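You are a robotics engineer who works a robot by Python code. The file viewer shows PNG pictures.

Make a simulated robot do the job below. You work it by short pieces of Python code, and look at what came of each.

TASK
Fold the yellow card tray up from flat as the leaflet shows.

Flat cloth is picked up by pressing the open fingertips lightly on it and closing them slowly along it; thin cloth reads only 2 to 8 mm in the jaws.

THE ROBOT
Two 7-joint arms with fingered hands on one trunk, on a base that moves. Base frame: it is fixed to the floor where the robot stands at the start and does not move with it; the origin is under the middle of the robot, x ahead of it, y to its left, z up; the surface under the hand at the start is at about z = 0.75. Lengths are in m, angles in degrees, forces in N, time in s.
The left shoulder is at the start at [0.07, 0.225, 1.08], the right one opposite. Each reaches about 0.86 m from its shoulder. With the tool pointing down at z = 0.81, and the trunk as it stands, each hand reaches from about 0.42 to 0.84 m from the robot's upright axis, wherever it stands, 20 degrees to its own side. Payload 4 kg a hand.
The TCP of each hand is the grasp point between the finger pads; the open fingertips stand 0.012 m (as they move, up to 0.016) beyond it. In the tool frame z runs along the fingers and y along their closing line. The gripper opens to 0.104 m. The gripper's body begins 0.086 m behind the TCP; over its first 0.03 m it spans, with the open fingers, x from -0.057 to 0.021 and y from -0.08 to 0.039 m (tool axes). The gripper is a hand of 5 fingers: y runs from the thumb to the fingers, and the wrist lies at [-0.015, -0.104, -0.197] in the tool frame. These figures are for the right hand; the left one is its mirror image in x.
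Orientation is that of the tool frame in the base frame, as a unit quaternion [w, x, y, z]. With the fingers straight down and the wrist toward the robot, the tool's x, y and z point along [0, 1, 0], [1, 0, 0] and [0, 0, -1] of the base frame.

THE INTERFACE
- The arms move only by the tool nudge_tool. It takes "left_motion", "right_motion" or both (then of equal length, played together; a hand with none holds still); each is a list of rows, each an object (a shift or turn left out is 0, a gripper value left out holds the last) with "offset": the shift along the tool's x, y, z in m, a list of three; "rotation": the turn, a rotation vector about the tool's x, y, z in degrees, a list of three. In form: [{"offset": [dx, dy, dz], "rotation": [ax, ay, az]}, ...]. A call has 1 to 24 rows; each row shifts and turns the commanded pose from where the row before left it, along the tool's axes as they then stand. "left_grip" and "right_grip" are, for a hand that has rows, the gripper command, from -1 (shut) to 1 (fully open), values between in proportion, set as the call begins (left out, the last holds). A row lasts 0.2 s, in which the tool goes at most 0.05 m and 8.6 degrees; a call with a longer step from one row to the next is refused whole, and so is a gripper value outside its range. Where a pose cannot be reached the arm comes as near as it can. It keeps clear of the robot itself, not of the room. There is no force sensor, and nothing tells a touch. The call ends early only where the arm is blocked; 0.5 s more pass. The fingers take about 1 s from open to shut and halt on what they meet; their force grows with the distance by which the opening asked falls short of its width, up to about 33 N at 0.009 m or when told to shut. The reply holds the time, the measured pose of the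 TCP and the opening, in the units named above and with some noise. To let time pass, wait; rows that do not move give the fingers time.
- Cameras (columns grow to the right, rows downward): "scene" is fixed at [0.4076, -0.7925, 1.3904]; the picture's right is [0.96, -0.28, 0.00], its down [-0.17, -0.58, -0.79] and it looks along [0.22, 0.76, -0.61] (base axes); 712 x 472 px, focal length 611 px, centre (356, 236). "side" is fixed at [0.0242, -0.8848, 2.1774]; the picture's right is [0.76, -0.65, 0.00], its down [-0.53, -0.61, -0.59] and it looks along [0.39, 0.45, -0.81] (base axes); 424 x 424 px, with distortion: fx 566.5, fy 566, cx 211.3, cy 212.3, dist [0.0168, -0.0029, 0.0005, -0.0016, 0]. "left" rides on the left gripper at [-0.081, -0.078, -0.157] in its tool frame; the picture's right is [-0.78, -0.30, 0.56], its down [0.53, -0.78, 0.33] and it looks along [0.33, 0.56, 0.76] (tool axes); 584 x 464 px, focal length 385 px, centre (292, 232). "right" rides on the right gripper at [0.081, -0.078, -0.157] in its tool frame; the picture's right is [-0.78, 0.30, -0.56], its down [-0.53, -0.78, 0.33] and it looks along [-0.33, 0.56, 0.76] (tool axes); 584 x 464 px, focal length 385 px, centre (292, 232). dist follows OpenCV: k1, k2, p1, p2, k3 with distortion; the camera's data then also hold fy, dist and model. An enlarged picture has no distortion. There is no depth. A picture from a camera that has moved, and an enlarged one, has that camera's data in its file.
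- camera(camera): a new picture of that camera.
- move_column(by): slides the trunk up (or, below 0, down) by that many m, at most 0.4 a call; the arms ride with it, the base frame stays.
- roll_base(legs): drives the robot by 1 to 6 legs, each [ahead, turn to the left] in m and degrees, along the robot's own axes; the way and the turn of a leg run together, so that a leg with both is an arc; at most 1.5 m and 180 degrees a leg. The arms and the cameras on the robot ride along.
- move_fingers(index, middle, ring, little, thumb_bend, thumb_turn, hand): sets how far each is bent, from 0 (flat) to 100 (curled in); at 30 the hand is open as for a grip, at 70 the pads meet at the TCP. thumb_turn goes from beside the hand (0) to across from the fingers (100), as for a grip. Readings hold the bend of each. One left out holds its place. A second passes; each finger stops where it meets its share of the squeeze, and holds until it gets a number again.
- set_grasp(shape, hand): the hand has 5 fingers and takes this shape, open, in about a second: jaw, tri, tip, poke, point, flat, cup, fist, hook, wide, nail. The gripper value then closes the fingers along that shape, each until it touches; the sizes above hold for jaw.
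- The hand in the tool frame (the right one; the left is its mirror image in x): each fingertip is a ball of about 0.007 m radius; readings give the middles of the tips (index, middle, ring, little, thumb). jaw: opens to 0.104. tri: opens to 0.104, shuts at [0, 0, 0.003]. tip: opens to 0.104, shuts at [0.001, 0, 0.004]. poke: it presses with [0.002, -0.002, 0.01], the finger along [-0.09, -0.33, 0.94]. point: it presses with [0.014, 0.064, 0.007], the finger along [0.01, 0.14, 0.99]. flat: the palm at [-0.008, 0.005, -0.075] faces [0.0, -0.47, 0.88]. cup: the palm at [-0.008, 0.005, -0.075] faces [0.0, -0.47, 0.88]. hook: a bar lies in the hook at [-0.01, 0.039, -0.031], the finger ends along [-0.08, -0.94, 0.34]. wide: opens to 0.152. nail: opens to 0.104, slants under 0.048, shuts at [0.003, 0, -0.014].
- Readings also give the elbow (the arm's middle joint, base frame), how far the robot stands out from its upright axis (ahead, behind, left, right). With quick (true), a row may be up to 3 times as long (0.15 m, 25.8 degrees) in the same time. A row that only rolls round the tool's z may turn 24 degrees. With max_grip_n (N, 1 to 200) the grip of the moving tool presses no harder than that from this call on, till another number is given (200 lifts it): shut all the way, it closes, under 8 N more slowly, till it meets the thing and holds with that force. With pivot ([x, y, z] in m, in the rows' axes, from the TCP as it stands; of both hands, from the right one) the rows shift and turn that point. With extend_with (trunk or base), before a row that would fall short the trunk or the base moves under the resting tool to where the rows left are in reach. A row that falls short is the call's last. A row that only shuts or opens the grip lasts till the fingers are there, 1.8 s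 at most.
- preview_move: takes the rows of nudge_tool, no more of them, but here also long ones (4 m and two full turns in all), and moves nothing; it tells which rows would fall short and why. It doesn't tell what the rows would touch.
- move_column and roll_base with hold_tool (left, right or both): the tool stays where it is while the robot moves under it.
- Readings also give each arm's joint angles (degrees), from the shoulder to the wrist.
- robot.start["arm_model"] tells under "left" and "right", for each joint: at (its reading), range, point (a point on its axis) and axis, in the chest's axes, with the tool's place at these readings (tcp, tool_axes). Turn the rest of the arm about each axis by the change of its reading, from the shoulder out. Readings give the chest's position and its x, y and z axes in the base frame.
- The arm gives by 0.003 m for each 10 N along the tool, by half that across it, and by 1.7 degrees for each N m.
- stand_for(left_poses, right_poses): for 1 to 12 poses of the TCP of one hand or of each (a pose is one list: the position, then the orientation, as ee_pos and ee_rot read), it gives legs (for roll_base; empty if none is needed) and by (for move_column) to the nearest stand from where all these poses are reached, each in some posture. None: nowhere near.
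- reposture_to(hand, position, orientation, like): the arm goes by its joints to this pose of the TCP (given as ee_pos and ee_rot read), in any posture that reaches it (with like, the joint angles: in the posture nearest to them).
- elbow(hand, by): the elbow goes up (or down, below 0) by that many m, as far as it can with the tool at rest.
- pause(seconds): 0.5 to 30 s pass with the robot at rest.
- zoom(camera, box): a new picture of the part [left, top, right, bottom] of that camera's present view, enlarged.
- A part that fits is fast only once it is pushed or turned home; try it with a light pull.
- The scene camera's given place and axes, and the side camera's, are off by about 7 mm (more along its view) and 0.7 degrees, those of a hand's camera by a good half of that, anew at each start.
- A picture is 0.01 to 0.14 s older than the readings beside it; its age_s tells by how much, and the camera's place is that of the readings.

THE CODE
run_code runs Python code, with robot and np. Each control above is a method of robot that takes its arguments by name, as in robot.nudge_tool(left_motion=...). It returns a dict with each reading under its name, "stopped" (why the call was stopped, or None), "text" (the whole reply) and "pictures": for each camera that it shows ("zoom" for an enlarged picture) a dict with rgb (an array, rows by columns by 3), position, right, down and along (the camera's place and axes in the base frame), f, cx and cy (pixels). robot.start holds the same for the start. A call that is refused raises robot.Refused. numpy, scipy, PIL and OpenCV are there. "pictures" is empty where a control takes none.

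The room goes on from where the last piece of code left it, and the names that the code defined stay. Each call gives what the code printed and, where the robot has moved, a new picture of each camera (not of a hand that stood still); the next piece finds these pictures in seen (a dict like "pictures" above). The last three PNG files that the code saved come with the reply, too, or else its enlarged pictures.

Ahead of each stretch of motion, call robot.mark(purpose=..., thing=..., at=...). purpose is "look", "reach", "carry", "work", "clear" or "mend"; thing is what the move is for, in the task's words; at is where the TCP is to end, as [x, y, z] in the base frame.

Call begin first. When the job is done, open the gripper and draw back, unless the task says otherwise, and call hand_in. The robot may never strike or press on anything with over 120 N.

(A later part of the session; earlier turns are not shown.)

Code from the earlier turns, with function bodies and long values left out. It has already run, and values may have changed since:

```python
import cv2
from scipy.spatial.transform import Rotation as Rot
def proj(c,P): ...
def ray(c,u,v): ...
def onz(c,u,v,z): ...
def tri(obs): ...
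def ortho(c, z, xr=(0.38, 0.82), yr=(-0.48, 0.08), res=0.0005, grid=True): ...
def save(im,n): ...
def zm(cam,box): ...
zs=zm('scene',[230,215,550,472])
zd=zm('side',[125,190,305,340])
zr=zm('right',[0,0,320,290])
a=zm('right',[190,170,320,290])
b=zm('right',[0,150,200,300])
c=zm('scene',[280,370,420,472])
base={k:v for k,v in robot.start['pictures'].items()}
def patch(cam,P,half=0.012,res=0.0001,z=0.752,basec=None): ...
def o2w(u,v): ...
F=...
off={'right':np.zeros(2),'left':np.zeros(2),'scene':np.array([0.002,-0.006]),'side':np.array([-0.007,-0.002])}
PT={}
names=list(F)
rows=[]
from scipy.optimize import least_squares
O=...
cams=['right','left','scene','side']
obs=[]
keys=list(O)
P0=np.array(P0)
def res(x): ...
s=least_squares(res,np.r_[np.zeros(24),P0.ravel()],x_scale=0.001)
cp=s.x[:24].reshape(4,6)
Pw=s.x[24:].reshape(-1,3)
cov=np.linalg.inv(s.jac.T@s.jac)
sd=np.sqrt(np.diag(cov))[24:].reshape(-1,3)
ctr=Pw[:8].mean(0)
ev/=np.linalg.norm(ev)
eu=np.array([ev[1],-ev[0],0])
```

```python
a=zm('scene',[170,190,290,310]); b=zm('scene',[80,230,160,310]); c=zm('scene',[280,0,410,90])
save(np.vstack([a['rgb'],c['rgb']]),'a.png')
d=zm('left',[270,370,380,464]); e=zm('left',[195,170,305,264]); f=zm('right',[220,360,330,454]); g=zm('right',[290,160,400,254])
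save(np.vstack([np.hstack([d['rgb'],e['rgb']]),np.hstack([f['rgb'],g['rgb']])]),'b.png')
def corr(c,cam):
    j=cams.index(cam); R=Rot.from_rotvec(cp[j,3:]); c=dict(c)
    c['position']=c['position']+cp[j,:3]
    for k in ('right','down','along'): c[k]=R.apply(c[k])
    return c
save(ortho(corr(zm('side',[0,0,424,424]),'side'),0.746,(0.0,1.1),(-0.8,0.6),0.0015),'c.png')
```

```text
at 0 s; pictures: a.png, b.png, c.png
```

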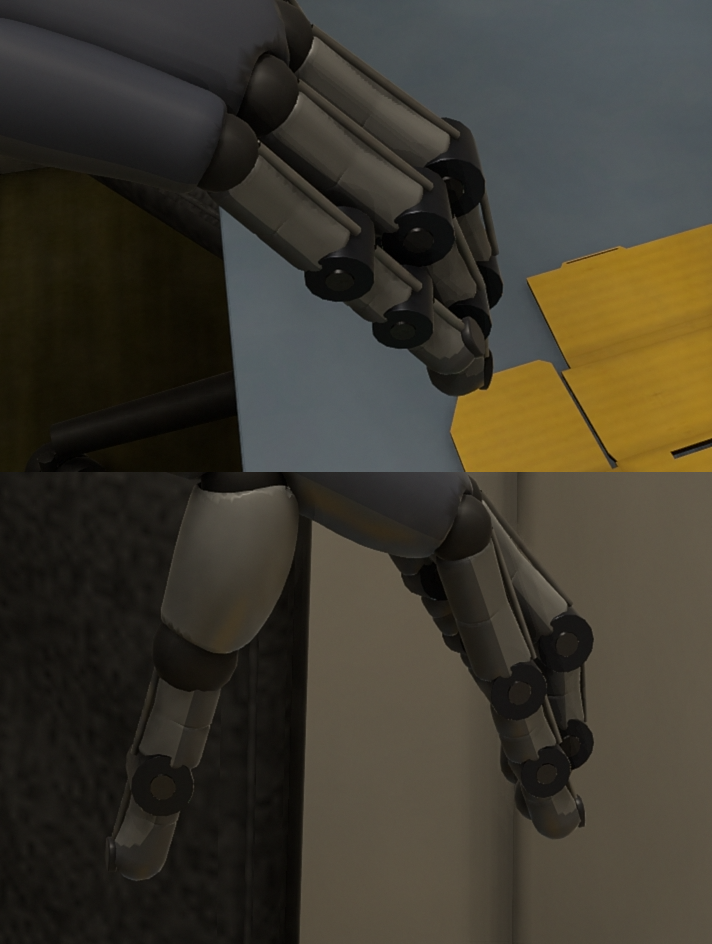

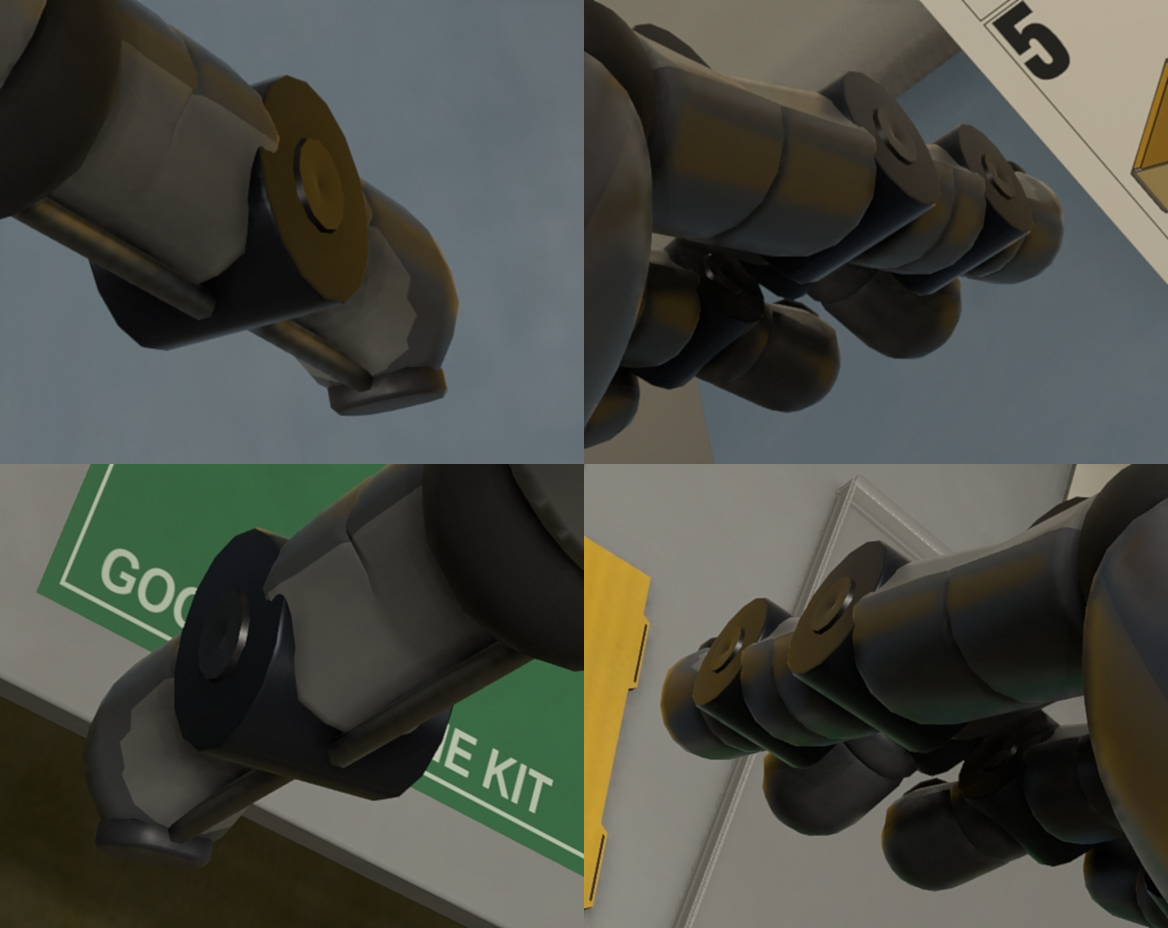

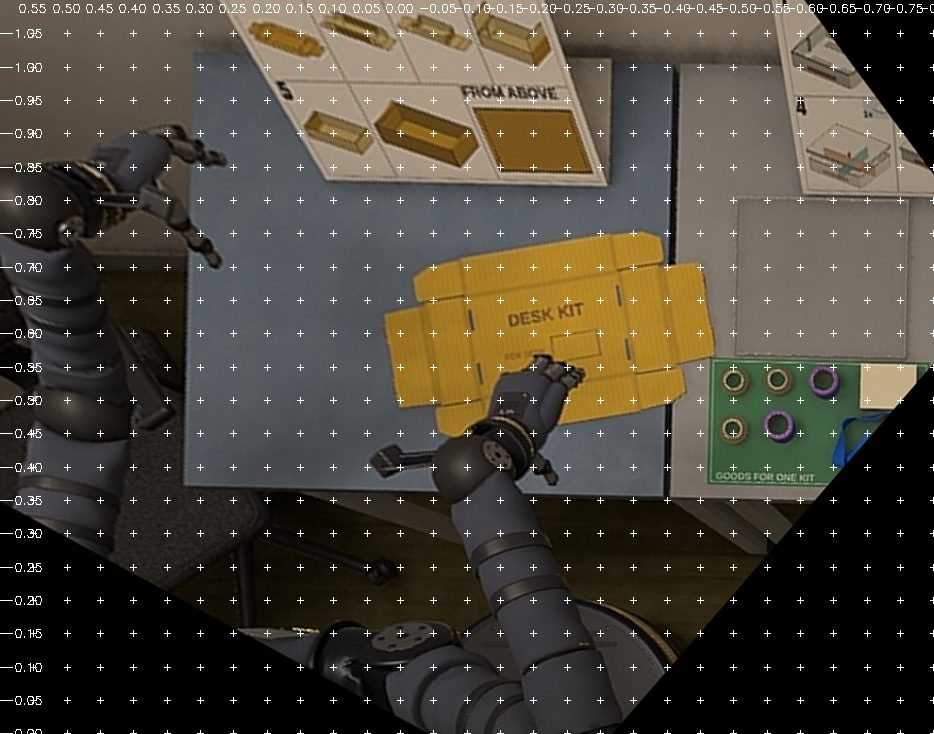

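```python
AM=robot.start['arm_model']
R0=np.array([[0,1,0],[1,0,0],[0,0,-1.]]).T
def RT(yaw=0,tilt=0,roll=0):
    # tilt>0: fingers swing toward tool +y (forward); roll about the tool's y (horizontal heading axis)
    return Rot.from_euler('z',yaw,degrees=True).as_matrix()@Rot.from_euler('x',roll,degrees=True).as_matrix()@Rot.from_euler('y',-tilt,degrees=True).as_matrix()@R0
def q2R(q): return Rot.from_quat([q[1],q[2],q[3],q[0]]).as_matrix()
def R2q(R):
    q=Rot.from_matrix(R).as_quat(); return [q[3],q[0],q[1],q[2]]
def fk(h,q,chest=np.array([0,0,1.08])):
    m=AM[h];R=np.eye(3);t=np.zeros(3);pts=[]
    for i in range(7):
        p=np.array(m['point'][i]);a=np.array(m['axis'][i]);a=a/np.linalg.norm(a)
        pts.append(R@p+t+chest)
        Ri=Rot.from_rotvec(a*np.radians(q[i]-m['at'][i])).as_matrix()
        t=t+R@(p-Ri@p);R=R@Ri
    return R@np.array(m['tcp'])+t+chest,R@np.array(m['tool_axes']).T,pts
def ik(h,p,R,q0=None,chest=np.array([0,0,1.08])):
    m=AM[h];lo,hi=np.array(m['range']).T
    q0=np.clip(np.array(q0 if q0 is not None else [30,40,-30,80,40,-40,20.]),lo+1,hi-1)
    def f(q):
        a,B,_=fk(h,q,chest); return np.r_[(a-p)*1000,np.degrees(Rot.from_matrix(B@R.T).as_rotvec())*3,(q-q0)*0.003,((q-(lo+hi)/2)/(hi-lo)*2)**4*0.5]
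    s=least_squares(f,q0,bounds=(lo,hi)); return np.round(s.x),np.round(np.linalg.norm(s.fun[:6]),1),np.round(fk(h,s.x,chest)[2][3],2)
print(RT(0,30)[:,2])
for cx,cy in [(0.53,-0.02),(0.57,-0.02)]:
    print('centre',cx,cy)
    for n,h,p,R in [('holdL','left',(cx-.017,cy+.1,.757),RT(-90)),('far','right',(cx+.12,cy-.06,.75),RT(0,0)),('near','right',(cx-.13,cy-.06,.76),RT(0,25)),
        ('endR','right',(cx,cy-.24,.76),RT(90,25)),('endRup','right',(cx,cy-.12,.87),RT(90,25)),('inR','right',(cx,cy-.11,.78),RT(90,0)),
        ('endL','left',(cx,cy+.24,.76),RT(-90,25)),('endLup','left',(cx,cy+.12,.87),RT(-90,25)),('inL','left',(cx,cy+.11,.78),RT(-90,0))]:
        print(n,*ik(h,np.array(p),R))
```

```text
[ 0.5    0.    -0.866]
centre 0.53 -0.02
holdL [ 50.  32. -53.  91.  83. -75. -46.] 0.0 [0.3  0.39 0.9 ]
far [ 51.  17. -53.  82.  22. -78.  47.] 0.0 [ 0.33 -0.31  0.89]
near [-10.  15. -42. 137. -37. -73.  42.] 0.0 [ 0.03 -0.3   0.76]
endR [ 37.  42. -26.  68. 110. -89. -86.] 0.0 [ 0.23 -0.44  0.89]
endRup [ 44.  37. -29.  88. 106. -82. -60.] 0.0 [ 0.27 -0.42  0.9 ]
inR [ 52.  37. -51.  89.  89. -78. -52.] 0.0 [ 0.29 -0.41  0.92]
endL [ 35.  39. -26.  73. 107. -86. -81.] 0.0 [0.24 0.43 0.88]
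endLup [ 45.  33. -31.  89. 102. -79. -56.] 0.0 [0.28 0.4  0.89]
inL [ 54.  32. -53.  88.  86. -77. -48.] 0.0 [0.31 0.39 0.92]
centre 0.57 -0.02
holdL [ 53.  27. -52.  80.  84. -77. -52.] 0.0 [0.32 0.36 0.91]
far [ 55.  13. -52.  70.  23. -72.  42.] 0.0 [ 0.34 -0.28  0.9 ]
near [ -3.  15. -40. 132. -32. -73.  42.] 0.0 [ 0.07 -0.3   0.76]
endR [ 46.  37. -30.  54. 108. -92. -90.] 0.0 [ 0.28 -0.42  0.9 ]
endRup [ 50.  33. -31.  76. 105. -84. -64.] 0.0 [ 0.3  -0.4   0.91]
inR [ 56.  32. -51.  77.  88. -80. -57.] 0.0 [ 0.32 -0.38  0.93]
endL [ 44.  34. -29.  60. 106. -88. -85.] 0.0 [0.27 0.4  0.89]
endLup [ 51.  29. -32.  78. 102. -82. -61.] 0.0 [0.31 0.38 0.91]
inL [ 57.  27. -52.  77.  86. -79. -54.] 0.0 [0.33 0.36 0.93]
at 0 s; pictures: none, as the robot has not moved
```

```python
from scipy.spatial.transform import Slerp, RotationSpline
from scipy.interpolate import PchipInterpolator
CMD={'left':[np.array([0.6195,0.0284,1.0592]),RT(0)],'right':[np.array([0.3665,-0.3606,1.0432]),RT(0)]}
last=robot.start
def rows_of(h,poses):
    p,R=CMD[h];out=[]
    for p2,R2 in poses:
        out.append({'offset':[float(a) for a in R.T@(np.array(p2)-p)],'rotation':[float(a) for a in np.degrees(Rot.from_matrix(R.T@R2).as_rotvec())]})
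        p,R=np.array(p2),R2
    return out
def curve(h,wps,n,ts=None,ease=True):
    P=np.array([CMD[h][0]]+[w[0] for w in wps],float);Rs=Rot.from_matrix([CMD[h][1]]+[w[1] for w in wps])
    if ts is None:
        d=np.maximum(np.linalg.norm(np.diff(P,axis=0),axis=1)/0.05,np.degrees((Rs[:-1].inv()*Rs[1:]).magnitude())/8.6)+1e-6
        ts=np.cumsum(d)/d.sum()
    ts=np.r_[0,ts]; s=np.arange(1,n+1)/n
    if ease: s=0.45*s+0.55*(0.5-0.5*np.cos(np.pi*s))
    s=np.clip(s,0,ts[-1])
    return list(zip(PchipInterpolator(ts,P)(s),Slerp(ts,Rs)(s).as_matrix()))
def report(r,hs=('left','right')):
    print('t',r['time_s'],'stopped',r['stopped'])
    for h in hs:
        p=np.array(r[h+'_ee_pos']);R=q2R(r[h+'_ee_rot'])
        print(h,p,'err mm',np.round((p-CMD[h][0])*1000,1),'deg',np.round(np.degrees(Rot.from_matrix(R@CMD[h][1].T).as_rotvec()),1),'bend',r[h+'_bend'],'q',r[h+'_joint angles'])
def play(left=None,right=None,quiet=False,**kw):
    global last
    a={}
    if left is not None and right is not None:
        n=max(len(left),len(right)); left=list(left)+[left[-1]]*(n-len(left)); right=list(right)+[right[-1]]*(n-len(right))
    if left is not None: a['left_motion']=rows_of('left',left)
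    if right is not None: a['right_motion']=rows_of('right',right)
    r=robot.nudge_tool(**a,**kw); last=r
    if left is not None: CMD['left']=[np.array(left[-1][0]),left[-1][1]]
    if right is not None: CMD['right']=[np.array(right[-1][0]),right[-1][1]]
    if not quiet or r['stopped']: report(r)
    if r['stopped']: print(r['text'][:600])
    return r
def prev(left=None,right=None):
    a={}
    if left is not None: a['left_motion']=rows_of('left',left)
    if right is not None: a['right_motion']=rows_of('right',right)
    print(robot.preview_move(**a)['text'][:700])
def tips(r,h):
    return np.array(r[h+'_ee_pos'])+np.array(r[h+'_fingertips'])@q2R(r[h+'_ee_rot']).T
H0=ctr+eu*(-0.015)+ev*0.10; H0[2]=0.772
Lp=curve('left',[(H0+[0.01,0.03,0.09],RT(-68)),(H0,RT(-80.6))],15)
prev(left=Lp)
robot.mark(purpose='reach',thing='yellow card tray (flat blank), its floor',at=list(H0))
r=robot.set_grasp(shape='hook',hand='right'); print(r['right_fingertips'],r['right_bend'])
r=play(left=Lp); print(r['text']); print(tips(r,'left'))
```

```text
every row is in reach
left fingertips at the last pose, as now bent (base frame): [[0.571, -0.188, 0.769], [0.588, -0.186, 0.768], [0.604, -0.184, 0.772], [0.619, -0.179, 0.791], [0.557, -0.072, 0.77]]
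[[0.0086, 0.0334, -0.0157], [-0.0099, 0.0377, -0.0103], [-0.0279, 0.035, -0.0124], [-0.0467, 0.025, -0.0279], [0.0497, 0.0489, -0.0429]] [58.0, 51.0, 53.0, 63.0, 73.0, 13.0]
t 5.2 stopped None
left [ 0.5666 -0.1289  0.7715] err mm [-0.2  0.9 -0.5] deg [0.2 0.1 0.4] bend [30.0, 30.0, 30.0, 30.0, 30.0, 97.0] q [60.3, -0.1, -59.1, 63.9, 67.3, -68.3, -30.4]
right [ 0.3663 -0.3613  1.0433] err mm [-0.2 -0.7  0.1] deg [-0.1  0.1  0.2] bend [59.0, 52.0, 57.0, 67.0, 75.0, 14.0] q [35.3, 126.2, -16.3, 133.0, 108.7, -54.0, 32.0]
time_s: 5.2
left_ee_pos: [0.5666, -0.1289, 0.7715]
left_ee_rot: [-0.002, 0.996, 0.085, -0.001]
left_opening: 0.1038
left_shape: jaw
left_bend: [30.0, 30.0, 30.0, 30.0, 30.0, 97.0]
left_fingertips: [[-0.0069, 0.0579, 0.0027], [0.0109, 0.0588, 0.0038], [0.0281, 0.0598, 0.0007], [0.0426, 0.0568, -0.019], [-0.0001, -0.0583, 0.0017]]
left_joint angles: [60.3, -0.1, -59.1, 63.9, 67.3, -68.3, -30.4]
left_elbow: [0.3603, 0.209, 0.9253]
right_ee_pos: [0.3663, -0.3613, 1.0433]
right_ee_rot: [0.0, 0.706, 0.708, -0.001]
right_opening: 0.0401
right_shape: hook
right_bend: [59.0, 52.0, 57.0, 67.0, 75.0, 14.0]
right_fingertips: [[0.0073, 0.033, -0.0159], [-0.0095, 0.0372, -0.0108], [-0.029, 0.0302, -0.0146], [-0.0462, 0.0223, -0.03], [0.0486, 0.0481, -0.042]]
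right_joint angles: [35.3, 126.2, -16.3, 133.0, 108.7, -54.0, 32.0]
right_elbow: [-0.0258, -0.4965, 1.2469]
left joints allow a turn about the tool's z of: [40.0, -100.0]
trunk travel left (down, up): [-0.575, 0.365]
robot x, y, heading: [-0.0021, 0.0011, 0.1]
stands out: [0.632, 0.27, 0.308, 0.575]
chest position: [0.0003, -0.0002, 1.079]
chest axes: [[1.0, 0.0, -0.0001], [0.0, 1.0, 0.0001], [0.0001, -0.0001, 1.0]]
[[ 0.5696 -0.1871  0.7686]
 [ 0.5873 -0.185   0.7674]
 [ 0.6044 -0.1831  0.7705]
 [ 0.6183 -0.1777  0.7902]
 [ 0.5566 -0.0715  0.77  ]]
at 5 s; pictures: scene, right, left, side
```

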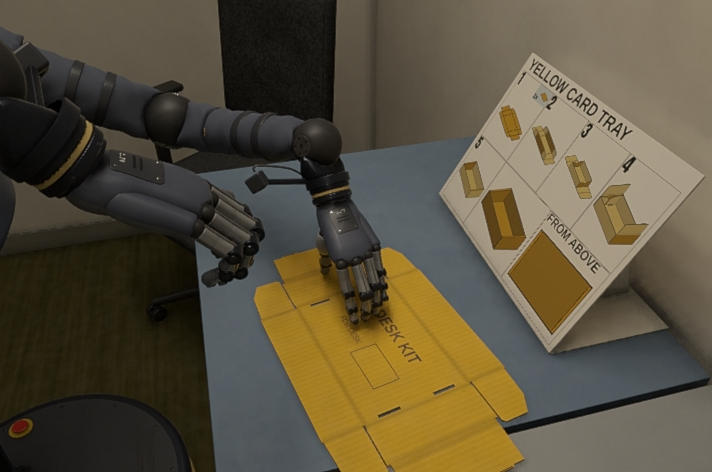

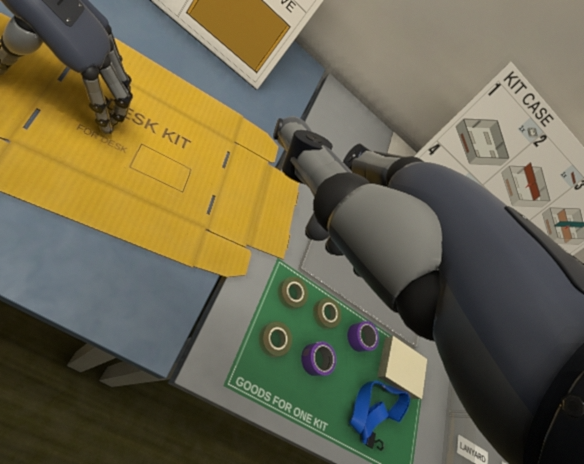

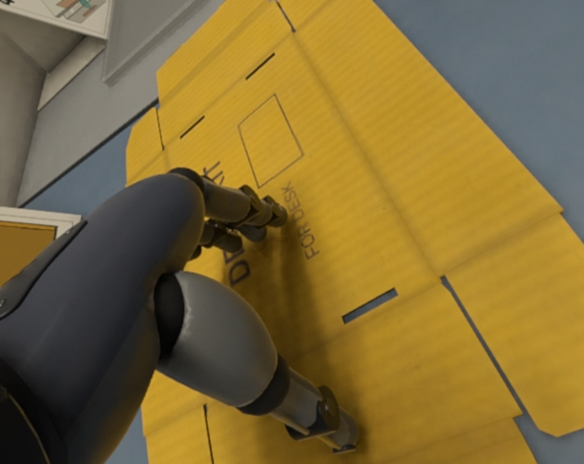

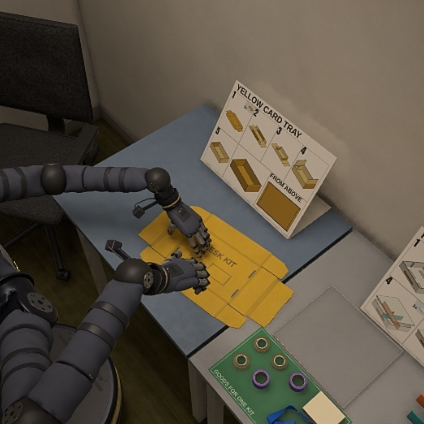

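```python
a=zm('scene',[180,200,290,300]); save(a['rgb'],'a.png')
L1=seen['left']
def ortho_t(c,z,C,e_u,ur=(-0.16,0.16),vr=(-0.26,0.26),res=0.0005):
    e_v=np.array([-e_u[1],e_u[0],0])
    us=np.arange(ur[1],ur[0],-res); vs=np.arange(vr[1],vr[0],-res)
    U,V=np.meshgrid(us,vs,indexing='ij')
    P=np.array([C[0],C[1],z])+U[...,None]*e_u+V[...,None]*e_v
    uv=proj(c,P).astype(np.float32)
    return np.ascontiguousarray(cv2.remap(c['rgb'],uv[...,0],uv[...,1],cv2.INTER_CUBIC))
def flat_lines():
    L=[]
    for su in (1,-1):
        for sv in (1,-1):
            L.append([(su*.0246,sv*.1098),(su*.0566,sv*.1098),(su*.0566,sv*.1142),(su*.0246,sv*.1142),(su*.0246,sv*.1098)])
            L.append([(0,sv*.2397),(su*.0711,sv*.2397),(su*.074,sv*.1775),(su*.0782,sv*.1775),(su*.0782,sv*.119)])
            L.append([(su*.135,0),(su*.135,sv*.1158),(su*.132,sv*.1158),(su*.132,sv*.164),(su*.117,sv*.188),(su*.083,sv*.188)])
    return L
def draw_flat(im,ur=(-0.16,0.16),vr=(-0.26,0.26),res=0.0005):
    for l in flat_lines():
        cv2.polylines(im,[np.int32([[(vr[1]-v)/res*16,(ur[1]-u)/res*16] for u,v in l])],False,(255,0,0),1,cv2.LINE_AA,4)
    return im
save(draw_flat(ortho_t(L1,0.747,ctr,eu)),'b.png')
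save(draw_flat(ortho_t(corr(L1,'left'),0.747,ctr,eu)),'c.png')
```

```text
at 5 s; pictures: a.png, b.png, c.png
```

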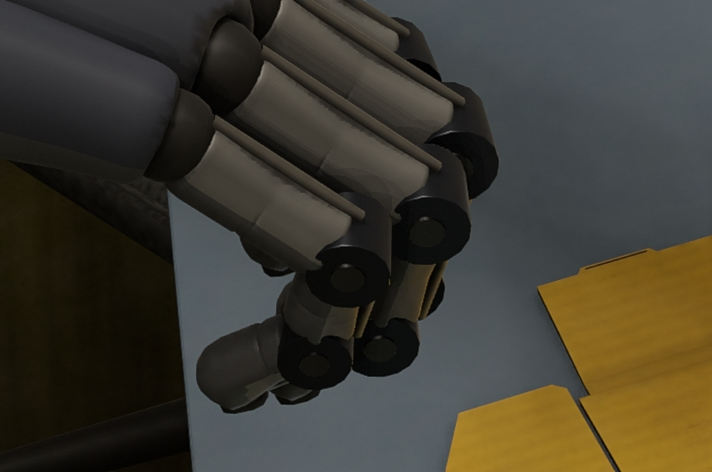

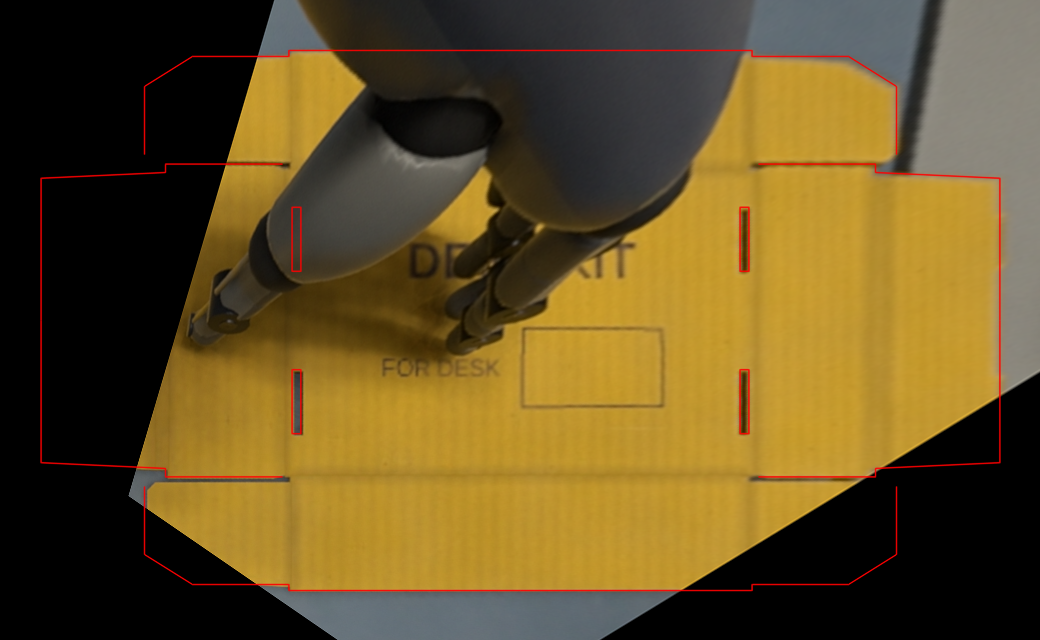

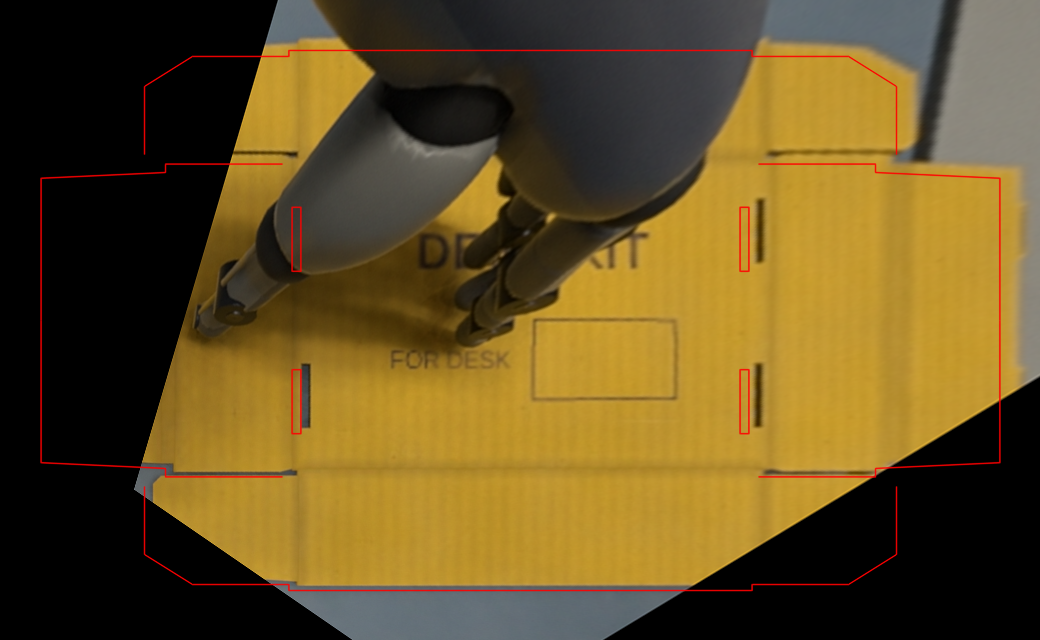

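```python
H1=H0.copy();H1[2]=0.7555
robot.mark(purpose='reach',thing='yellow card tray (flat blank), its floor',at=list(H1))
r=play(left=curve('left',[(H1,RT(-80.6))],4)); print(r['left_fingertips']); print(tips(r,'left'))
c=robot.camera(camera='left'); print(c.keys()); print(c['text'])
```

```text
t 6.5 stopped None
left [ 0.569  -0.1307  0.7631] err mm [ 2.2 -0.9  7.6] deg [-1.1 -0.4 -0.2] bend [30.0, 31.0, 30.0, 30.0, 30.0, 97.0] q [59.1, -0.1, -58.9, 63.0, 67.6, -66.4, -32.7]
right [ 0.3658 -0.3595  1.0434] err mm [-0.7  1.1  0.2] deg [0.  0.  0.2] bend [59.0, 52.0, 57.0, 67.0, 75.0, 14.0] q [35.3, 126.2, -16.4, 133.0, 108.6, -53.9, 32.0]
[[-0.0069, 0.0579, 0.0027], [0.0117, 0.0593, 0.0025], [0.0281, 0.0598, 0.0007], [0.0426, 0.0568, -0.019], [-0.0001, -0.0591, 0.0019]]
[[ 0.5714 -0.189   0.7616]
 [ 0.59   -0.1874  0.7619]
 [ 0.6063 -0.1853  0.7637]
 [ 0.62   -0.1796  0.7834]
 [ 0.5595 -0.0724  0.76  ]]
dict_keys(['stopped', 'text', 'taken', 'pictures'])
taken
at 6 s; pictures: scene, left, side
```

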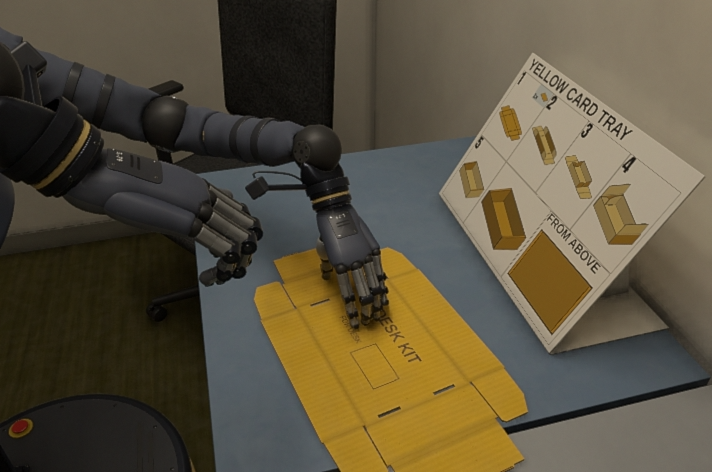

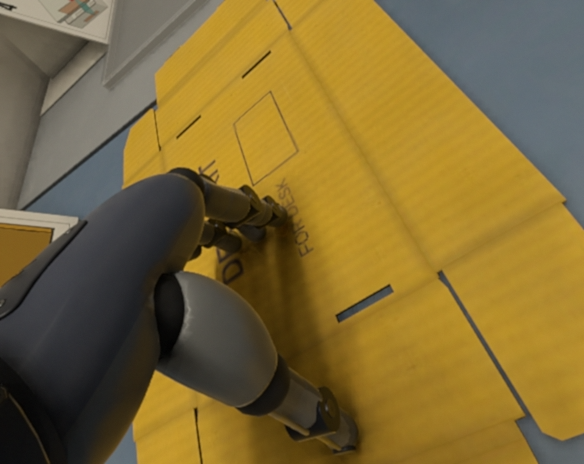

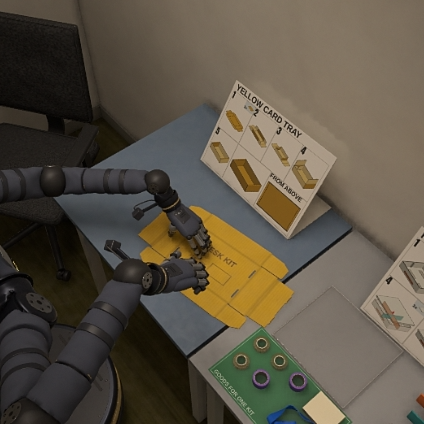

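```python
robot.mark(purpose='carry',thing='yellow card tray (flat blank), to the middle of the table',at=[0.545,0.08,0.76])
r=robot.set_grasp(shape='nail',hand='right'); print(r['right_fingertips'],r['right_bend'],r['right_opening'])
Ha=H1.copy();Ha[2]=0.760
Lp=[(Ha,RT(-80.6))]; sv=CMD['left']; CMD['left']=[Ha,RT(-80.6)]
Lp+=curve('left',[(np.array([0.545,0.08,0.760]),RT(-90))],15); CMD['left']=sv
Rp=curve('right',[(np.array([0.56,-0.24,0.93]),RT(0,-7)),(np.array([0.695,-0.075,0.79]),RT(0,-12))],16)
prev(left=Lp,right=Rp)
r=play(left=Lp,right=Rp,right_grip=-0.45); print(r['right_fingertips'],r['right_opening']); print(tips(r,'left'));print(tips(r,'right'))
```

```text
[[0.0021, 0.056, 0.0024], [-0.0083, -0.0022, -0.0432], [-0.0251, -0.0062, -0.0525], [-0.0382, -0.0081, -0.0584], [0.0061, -0.0541, 0.0031]] [33.0, 90.0, 94.0, 94.0, 33.0, 92.0] 0.0907
every row is in reach
left fingertips at the last pose, as now bent (base frame): [[0.539, 0.022, 0.757], [0.556, 0.022, 0.756], [0.573, 0.02, 0.76], [0.588, 0.023, 0.779], [0.545, 0.14, 0.758]]
right fingertips at the last pose, as now bent (base frame): [[0.75, -0.074, 0.776], [0.702, -0.084, 0.832], [0.7, -0.1, 0.844], [0.7, -0.112, 0.849], [0.64, -0.07, 0.799]]
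t 12.5 stopped None
left [0.5455 0.0778 0.7637] err mm [ 0.5 -2.2  3.7] deg [-1.  -0.2  0.2] bend [30.0, 29.0, 30.0, 30.0, 30.0, 97.0] q [52.2, 28.4, -51.2, 83.2, 83.6, -76.8, -50.7]
right [ 0.6962 -0.0742  0.7901] err mm [1.2 0.8 0.1] deg [-0.1  0.3  0.2] bend [71.0, 93.0, 95.0, 96.0, 50.0, 100.0] q [72.9, 11.2, -68.6, 54.5, 50.1, -75.1, 40.6]
[[0.0019, 0.022, -0.0142], [-0.0083, -0.0037, -0.0462], [-0.0251, -0.0067, -0.0553], [-0.0369, -0.0079, -0.0622], [0.0023, -0.0224, -0.015]] 0.0294
[[0.5388 0.0198 0.762 ]
 [0.5573 0.0178 0.761 ]
 [0.5738 0.0181 0.7642]
 [0.5882 0.0215 0.7839]
 [0.5442 0.1375 0.7608]]
[[ 0.7207 -0.0722  0.7993]
 [ 0.7024 -0.0824  0.836 ]
 [ 0.7015 -0.0992  0.8456]
 [ 0.7018 -0.111   0.8526]
 [ 0.6775 -0.0719  0.8095]]
at 12 s; pictures: scene, right, left, side
```

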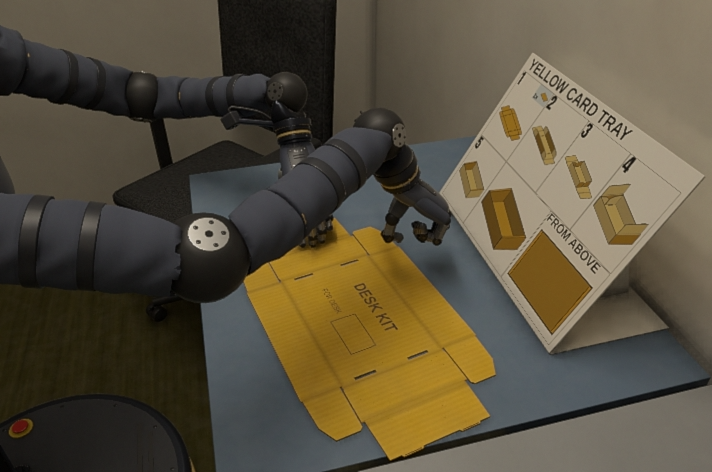

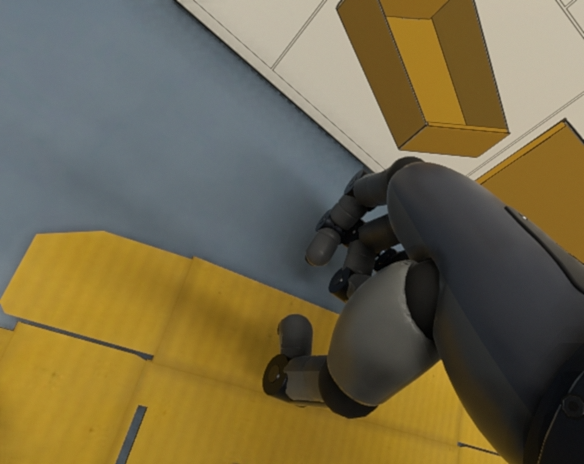

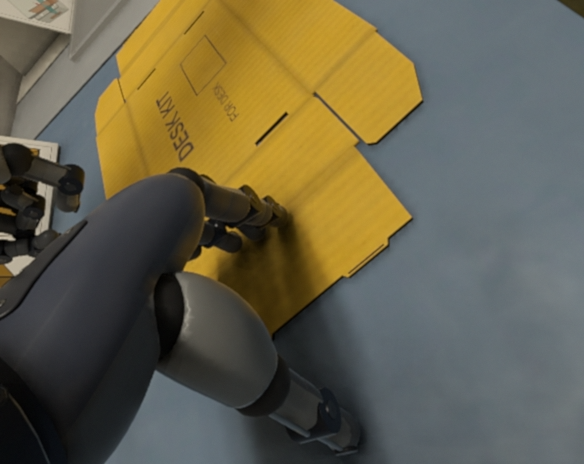

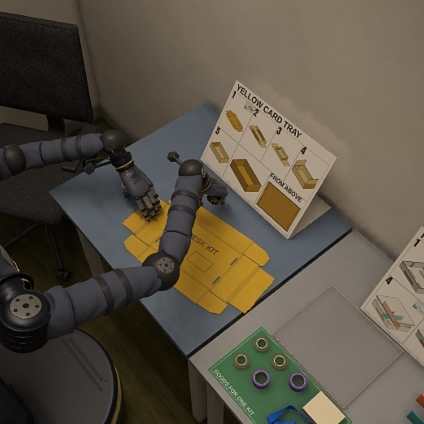

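```python
ZC=0.752
def yel(im):
    f=im.astype(np.float32); return np.clip(((f[...,0]+f[...,1])/2-f[...,2])/(f[...,0]+f[...,1]+f[...,2]+30)*3,0,2)
def camc(c,x):
    # x: shift (cam axes) and turn (cam axes)
    c=dict(c);B=np.array([c['right'],c['down'],c['along']]).T
    c['position']=c['position']+B@x[:3]; B=B@Rot.from_rotvec(x[3:]).as_matrix()
    c['right'],c['down'],c['along']=B.T; return c
CC={}
for j,cam in enumerate(cams):
    B=np.array([base[cam]['right'],base[cam]['down'],base[cam]['along']]).T
    CC[cam]=np.r_[B.T@cp[j,:3],B.T@cp[j,3:]]
segs=[]
for su in (1,-1):
    for sv in (1,-1):
        for a,b in [((135,0),(135,113)),((71.1,239.7),(58,239.7)),((22,239.7),(0,239.7)),((73.8,182),(71.2,237)),((115,187.8),(86,187.8)),
                    ((26,109.8),(55,109.8)),((26,114.2),(55,114.2))]:
            a=np.array(a)*[su,sv]/1000;b=np.array(b)*[su,sv]/1000; n=max(2,int(np.linalg.norm(b-a)/0.006))
            d=(b-a)/np.linalg.norm(b-a); nr=np.array([d[1],-d[0]])
            m=(a+b)/2
            if abs(abs(m[1])-0.1142)<1e-4: nr=np.array([0,-sv])
            elif abs(abs(m[1])-0.1098)<1e-4: nr=np.array([0,sv])
            elif nr@m<0: nr=-nr
            for t in np.linspace(0,1,n): segs.append((a+(b-a)*t,nr))
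SP=np.array([s[0] for s in segs]);SN=np.array([s[1] for s in segs])
def t2w(T,uv,z=None):
    c,s=np.cos(T[2]),np.sin(T[2]);uv=np.atleast_2d(uv)
    return np.c_[T[0]+c*uv[:,0]-s*uv[:,1],T[1]+s*uv[:,0]+c*uv[:,1],np.full(len(uv),ZC if z is None else z)]
def edges(c,T,rng,z=None,sc=1):
    Y=cv2.GaussianBlur(yel(c['rgb'])*c['rgb'][...,0].astype(np.float32)/150,(0,0),0.6);Hh,Ww=Y.shape
    out=[];ts=np.arange(-rng,rng+1e-9,0.0001)
    for p,n in zip(SP*sc,SN):
        Pp=t2w(T,p+ts[:,None]*n,z)
        if np.min((Pp-c['position'])@c['along'])<0.03: continue
        uv=proj(c,Pp)
        if uv.min()<2 or uv[:,0].max()>Ww-3 or uv[:,1].max()>Hh-3: continue
        y=cv2.remap(Y,uv[None,:,0].astype(np.float32),uv[None,:,1].astype(np.float32),cv2.INTER_LINEAR)[0]
        if y.max()-y.min()<0.45: continue
        th=(y.max()+y.min())/2; k=np.where((y[:-1]>th)&(y[1:]<=th))[0]
        if len(k)!=1: continue
        out.append((p/sc,n,uv[k[0]]))
    return out
def eres(c,T,E,z=None,sc=1):
    if not E: return np.zeros(0)
    z=ZC if z is None else z
    W=np.array([onz(c,*e[2],z) for e in E])[:,:2]-T[:2];co,s=np.cos(T[2]),np.sin(T[2])
    loc=np.c_[co*W[:,0]+s*W[:,1],-s*W[:,0]+co*W[:,1]]
    return ((loc-sc*np.array([e[0] for e in E]))*np.array([e[1] for e in E])).sum(1)
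S1=zm('scene',[235,200,535,472]);D1=zm('side',[110,180,290,330]);R1=seen['right'];L2=seen['left']
T1=np.array([0.59,-0.165,np.radians(5)])
def show_flat(c,T,z=None): return draw_flat(ortho_t(c,ZC if z is None else z,T[:2],np.array([np.cos(T[2]),np.sin(T[2]),0])))
save(show_flat(camc(S1,CC['scene']),T1,0.747),'a.png');save(show_flat(R1,T1,0.747),'b.png');save(show_flat(L2,T1,0.747),'c.png')
```

```text
at 12 s; pictures: a.png, b.png, c.png
```

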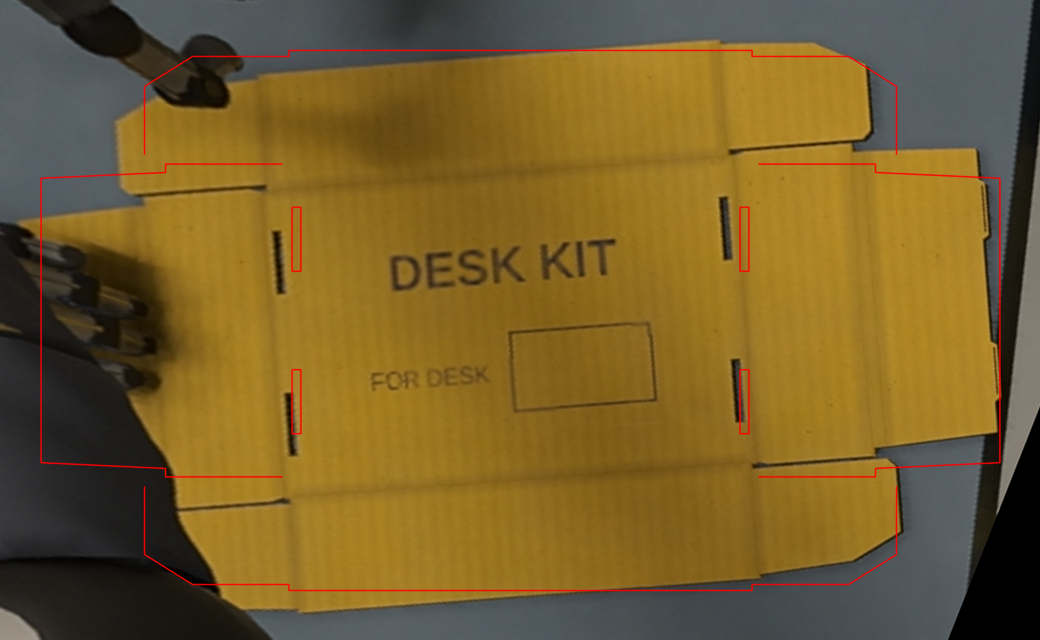

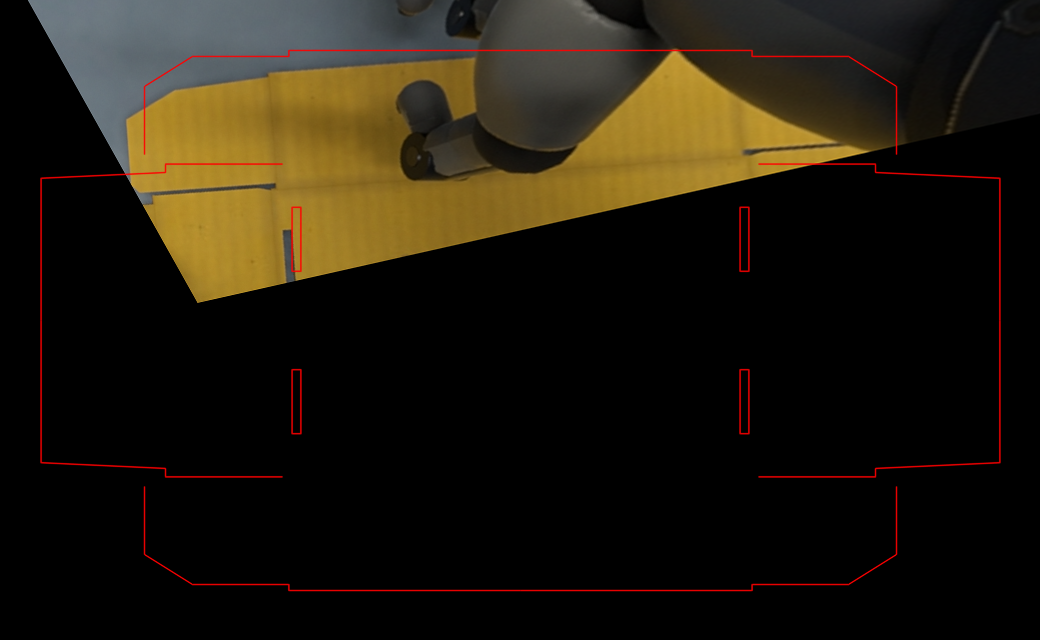

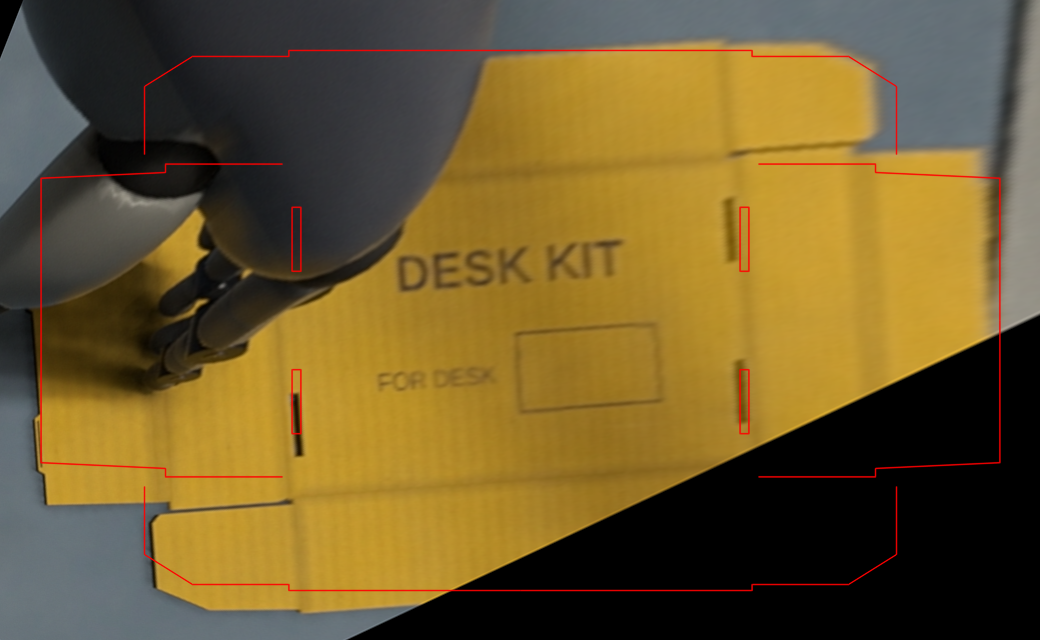

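```python
T0=np.array([ctr[0],ctr[1],np.radians(9.4)]);T1=np.array([0.586,-0.160,np.radians(9.2)])
VIEWS=[('scene',zs,0),('side',zd,0),('right',zr,0),('left',base['left'],0),('left',L1,0),('scene',S1,1),('side',D1,1),('right',R1,1),('left',L2,1)]
Ts=[T0,T1]
EE=[]
for cam,c,k in VIEWS:
    cc=camc(c,CC[cam]) if (cam in('scene','side') or c is zr or c is base['left']) else c
    # local pose per view first
    T=Ts[k].copy()
    for rng in (0.006,0.003,0.002):
        E=edges(cc,T,rng,0.747)
        if len(E)>6: T=least_squares(lambda t:np.r_[eres(cc,t,E,0.747)*1000,(t-Ts[k])*[100,100,30]],T,loss='soft_l1',f_scale=0.3).x
    rr=eres(cc,T,E,0.747); E=[e for e,a in zip(E,rr) if abs(a)<0.0015]
    EE.append(E);print(cam,k,len(E),T,np.std(rr)*1000)
def unpack(x): return {c:x[6*i:6*i+6] for i,c in enumerate(cams)},[x[24:27],x[27:30]],x[30],x[31],x[32:].reshape(-1,6)
def f(x):
    C,Tt,sc,z,nz=unpack(x);r=[]
    for (cam,c,k),E,n in zip(VIEWS,EE,nz):
        r.append(eres(camc(c,C[cam]+(n if cam in('left','right') else 0)),Tt[k],E,z,sc)/0.0006)
        r.append(n/np.r_[[0.0004]*3,[np.radians(0.15)]*3])
    for cam in cams:
        s_=0.55 if cam in('left','right') else 1
        r.append(C[cam]/np.r_[np.array([0.004,0.004,0.007])*s_,[np.radians(0.45)*s_]*3])
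    r.append([(z-0.752)/0.001])
    return np.concatenate(r)
x0=np.r_[np.zeros(24),T0,T1,1,0.752,np.zeros(6*len(VIEWS))]
s=least_squares(f,x0,x_scale=0.001,loss='soft_l1');C_,Tt,sc,z_,nz=unpack(s.x)
print(s.cost,Tt,np.degrees(Tt[1][2]),sc,z_)
for c in cams: print(c,C_[c][:3]*1000,np.degrees(C_[c][3:]))
a=zm('right',[270,190,390,290]); b=zm('right',[240,290,360,400]); save(np.hstack([a['rgb'],b['rgb']]),'a.png')
save(zm('scene',[365,185,470,260])['rgb'],'b.png')
```

```text
scene 0 152 [ 0.5977 -0.226   0.1646] 0.13107178499114713
side 0 155 [ 0.5977 -0.2256  0.1649] 0.10020987610137812
right 0 141 [ 0.5978 -0.2254  0.1645] 0.16502010447288082
left 0 40 [ 0.5983 -0.2261  0.164 ] 0.10830496422253212
left 0 56 [ 0.5978 -0.2259  0.1629] 0.4519019130325883
scene 1 149 [ 0.5862 -0.1596  0.163 ] 0.1404402674407796
side 1 127 [ 0.5864 -0.1592  0.163 ] 0.11545133210580115
right 1 25 [ 0.5873 -0.1643  0.1612] 0.13961074514879296
left 1 61 [ 0.586  -0.1624  0.1595] 0.23502939483536822
29.65951928927995 [array([ 0.5942, -0.226 ,  0.1641]), array([ 0.583 , -0.1602,  0.1622])] 9.293696941235606 0.9928549852575118 0.7518368055719744
right [-1.9154  2.2145 -3.8507] [ 0.0953 -0.2809 -0.1068]
left [-0.4015 -2.3494 -4.1747] [ 0.1119  0.0762 -0.1041]
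scene [-6.1482  1.2837 -1.6383] [ 0.5829 -0.3238  0.1575]
side [-5.8057 -1.2619  7.0061] [0.1395 0.1239 0.2269]
at 12 s; pictures: a.png, b.png
```

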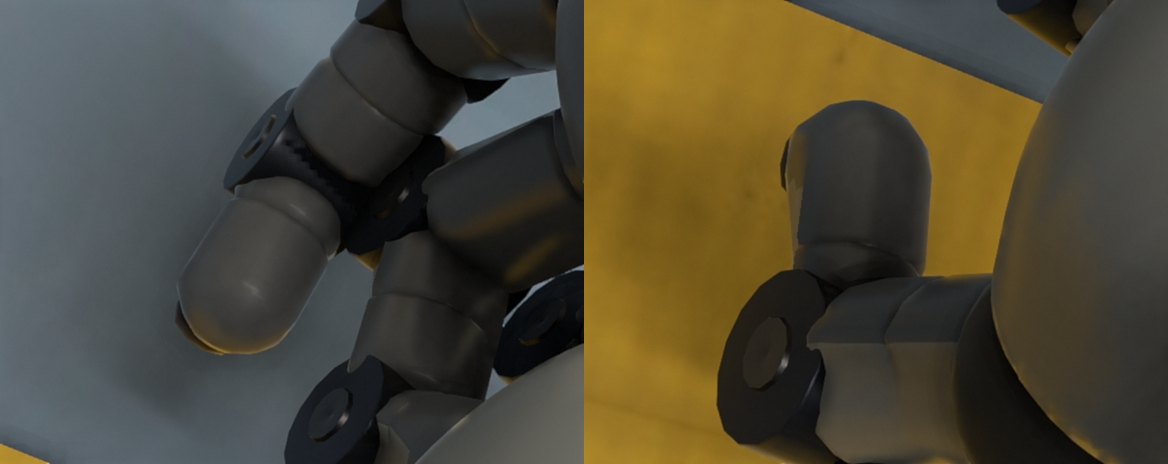

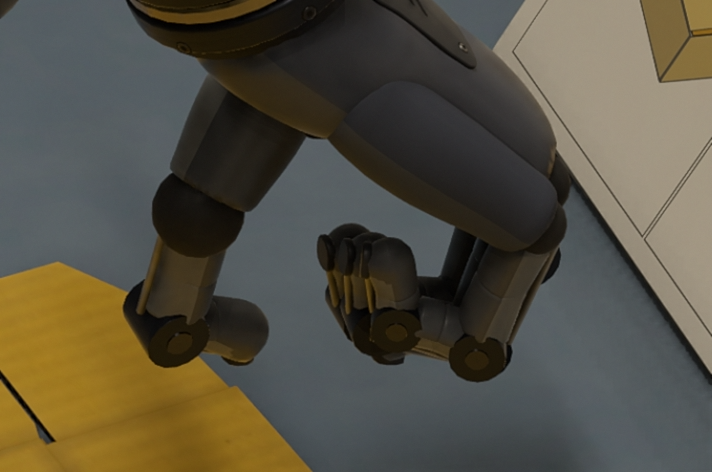

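```python
CC=C_; SC=sc; T=Tt[1].copy()
def toolray(c,h,u,v,r=None):
    r=r or last;R=q2R(r[h+'_ee_rot']);p=np.array(r[h+'_ee_pos'])
    return R.T@(c['position']-p),R.T@ray(c,u,v)
def onx(o,d,x): return o+d*(x-o[0])/d[0]
sb=camc(zm('scene',[365,185,470,260]),CC['scene'])
for name,c,u,v,x in [('idx tip',a,243,290,0.002),('idx DIP',a,265,137,0.010),('idx nail',a,195,340,0.004),('th tip',b,275,170,0.002),('th IP',b,182,351,0.012),
   ('th IP s',sb,181,340,-0.007),('th tip s',sb,242,330,0.002),('th MCP s',sb,198,214,0.002),('little PIP s',sb,477,360,-0.048),('little DIP s',sb,399,333,-0.046),('mid DIP',a,329,415,0.0)]:
    cc=c if c is sb else camc(c,CC['right'])
    print(name,onx(*toolray(cc,'right',u,v),x), onx(*toolray(c,'right',u,v),x))
```

```text
idx tip [ 0.002   0.0234 -0.013 ] [ 0.002   0.0245 -0.0168]
idx DIP [ 0.01    0.0358 -0.0216] [ 0.01    0.0362 -0.0255]
idx nail [ 0.004   0.0164 -0.0098] [ 0.004   0.0178 -0.0137]
th tip [ 0.002  -0.0203 -0.0145] [ 0.002  -0.0176 -0.0178]
th IP [ 0.012  -0.0447 -0.0263] [ 0.012  -0.0414 -0.0295]
th IP s [-0.007  -0.0403 -0.0173] [-0.007  -0.0403 -0.0173]
th tip s [ 0.002  -0.0196 -0.0139] [ 0.002  -0.0196 -0.0139]
th MCP s [ 0.002  -0.0403 -0.0486] [ 0.002  -0.0403 -0.0486]
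little PIP s [-0.048   0.017  -0.0402] [-0.048   0.017  -0.0402]
little DIP s [-0.046  -0.0049 -0.0468] [-0.046  -0.0049 -0.0468]
mid DIP [ 0.      0.0025 -0.033 ] [ 0.      0.0045 -0.0358]
at 12 s; pictures: 104_zoom.png
```

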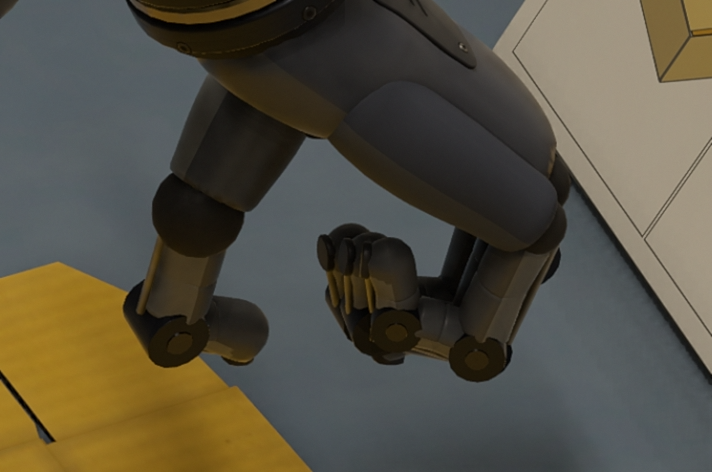

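```python
def W(u,v,w=0,T_=None):
    t=T if T_ is None else T_
    return t2w(t,[u,v],ZC+w)[0]
def loc(P):
    P=np.atleast_2d(P);c,s=np.cos(T[2]),np.sin(T[2]);d=P[:,:2]-T[:2]
    return np.round(np.c_[c*d[:,0]+s*d[:,1],-s*d[:,0]+c*d[:,1],P[:,2]-ZC]*1000,1)
def YW(): return np.degrees(T[2])
def at(pt,P,R): return (np.array(P)-R@np.array(pt),R)
IDX=np.array([0.002,0.022,-0.0142]);THB=np.array([0.002,-0.0224,-0.015])
RL=RT(YW()-90)
Lp=curve('left',[(CMD['left'][0]+[0,-0.008,0.02],RT(-89)),(W(-0.012,0.112,0.028),RL),(W(-0.012,0.10,0.007),RL)],13,ts=[0.2,0.72,1])
Rf=RT(YW(),-8)
Rp=curve('right',[at(IDX,W(0.147,-0.030,0.028),Rf),at(IDX,W(0.147,-0.035,0.0075),Rf)],13,ts=[0.65,1])
prev(left=Lp,right=Rp)
robot.mark(purpose='reach',thing='far long wall of the yellow card tray',at=list(Rp[-1][0]))
r=play(left=Lp,right=Rp); print(loc(tips(r,'left')));print(loc(tips(r,'right')),r['right_fingertips'][0])
save(zm('right',[250,190,390,310])['rgb'],'a.png')
```

```text
every row is in reach
left fingertips at the last pose, as now bent (base frame): [[0.559, -0.122, 0.756], [0.576, -0.121, 0.755], [0.593, -0.118, 0.759], [0.607, -0.113, 0.778], [0.545, -0.004, 0.757]]
right fingertips at the last pose, as now bent (base frame): [[0.734, -0.171, 0.759], [0.715, -0.185, 0.795], [0.715, -0.201, 0.804], [0.717, -0.212, 0.811], [0.691, -0.178, 0.766]]
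t 16.3 stopped None
left [ 0.5561 -0.0642  0.7638] err mm [ 1.1 -0.8  4.8] deg [-0.7 -0.4  0.1] bend [30.0, 30.0, 30.0, 30.0, 30.0, 97.0] q [55.8, 10.7, -57.0, 75.7, 69.3, -69.7, -31.7]
right [ 0.7102 -0.1757  0.7484] err mm [-0.4  1.1 -0.1] deg [ 0.1 -0.  -0.2] bend [71.0, 93.0, 95.0, 96.0, 50.0, 100.0] q [66.6, 23.2, -64.8, 56.9, 53.5, -63.2, 22.2]
[[-17.8  41.1   9.8]
 [ -0.   39.2   9.2]
 [ 17.2  39.3  12. ]
 [ 31.6  42.6  31.7]
 [-10.4 158.7   9.4]]
[[146.8 -34.1   7.4]
 [125.7 -44.3  42.6]
 [124.  -61.1  52. ]
 [123.7 -72.9  59. ]
 [102.9 -33.6  14.4]] [0.0019, 0.022, -0.0142]
at 16 s; pictures: scene, right, left, side, a.png
```

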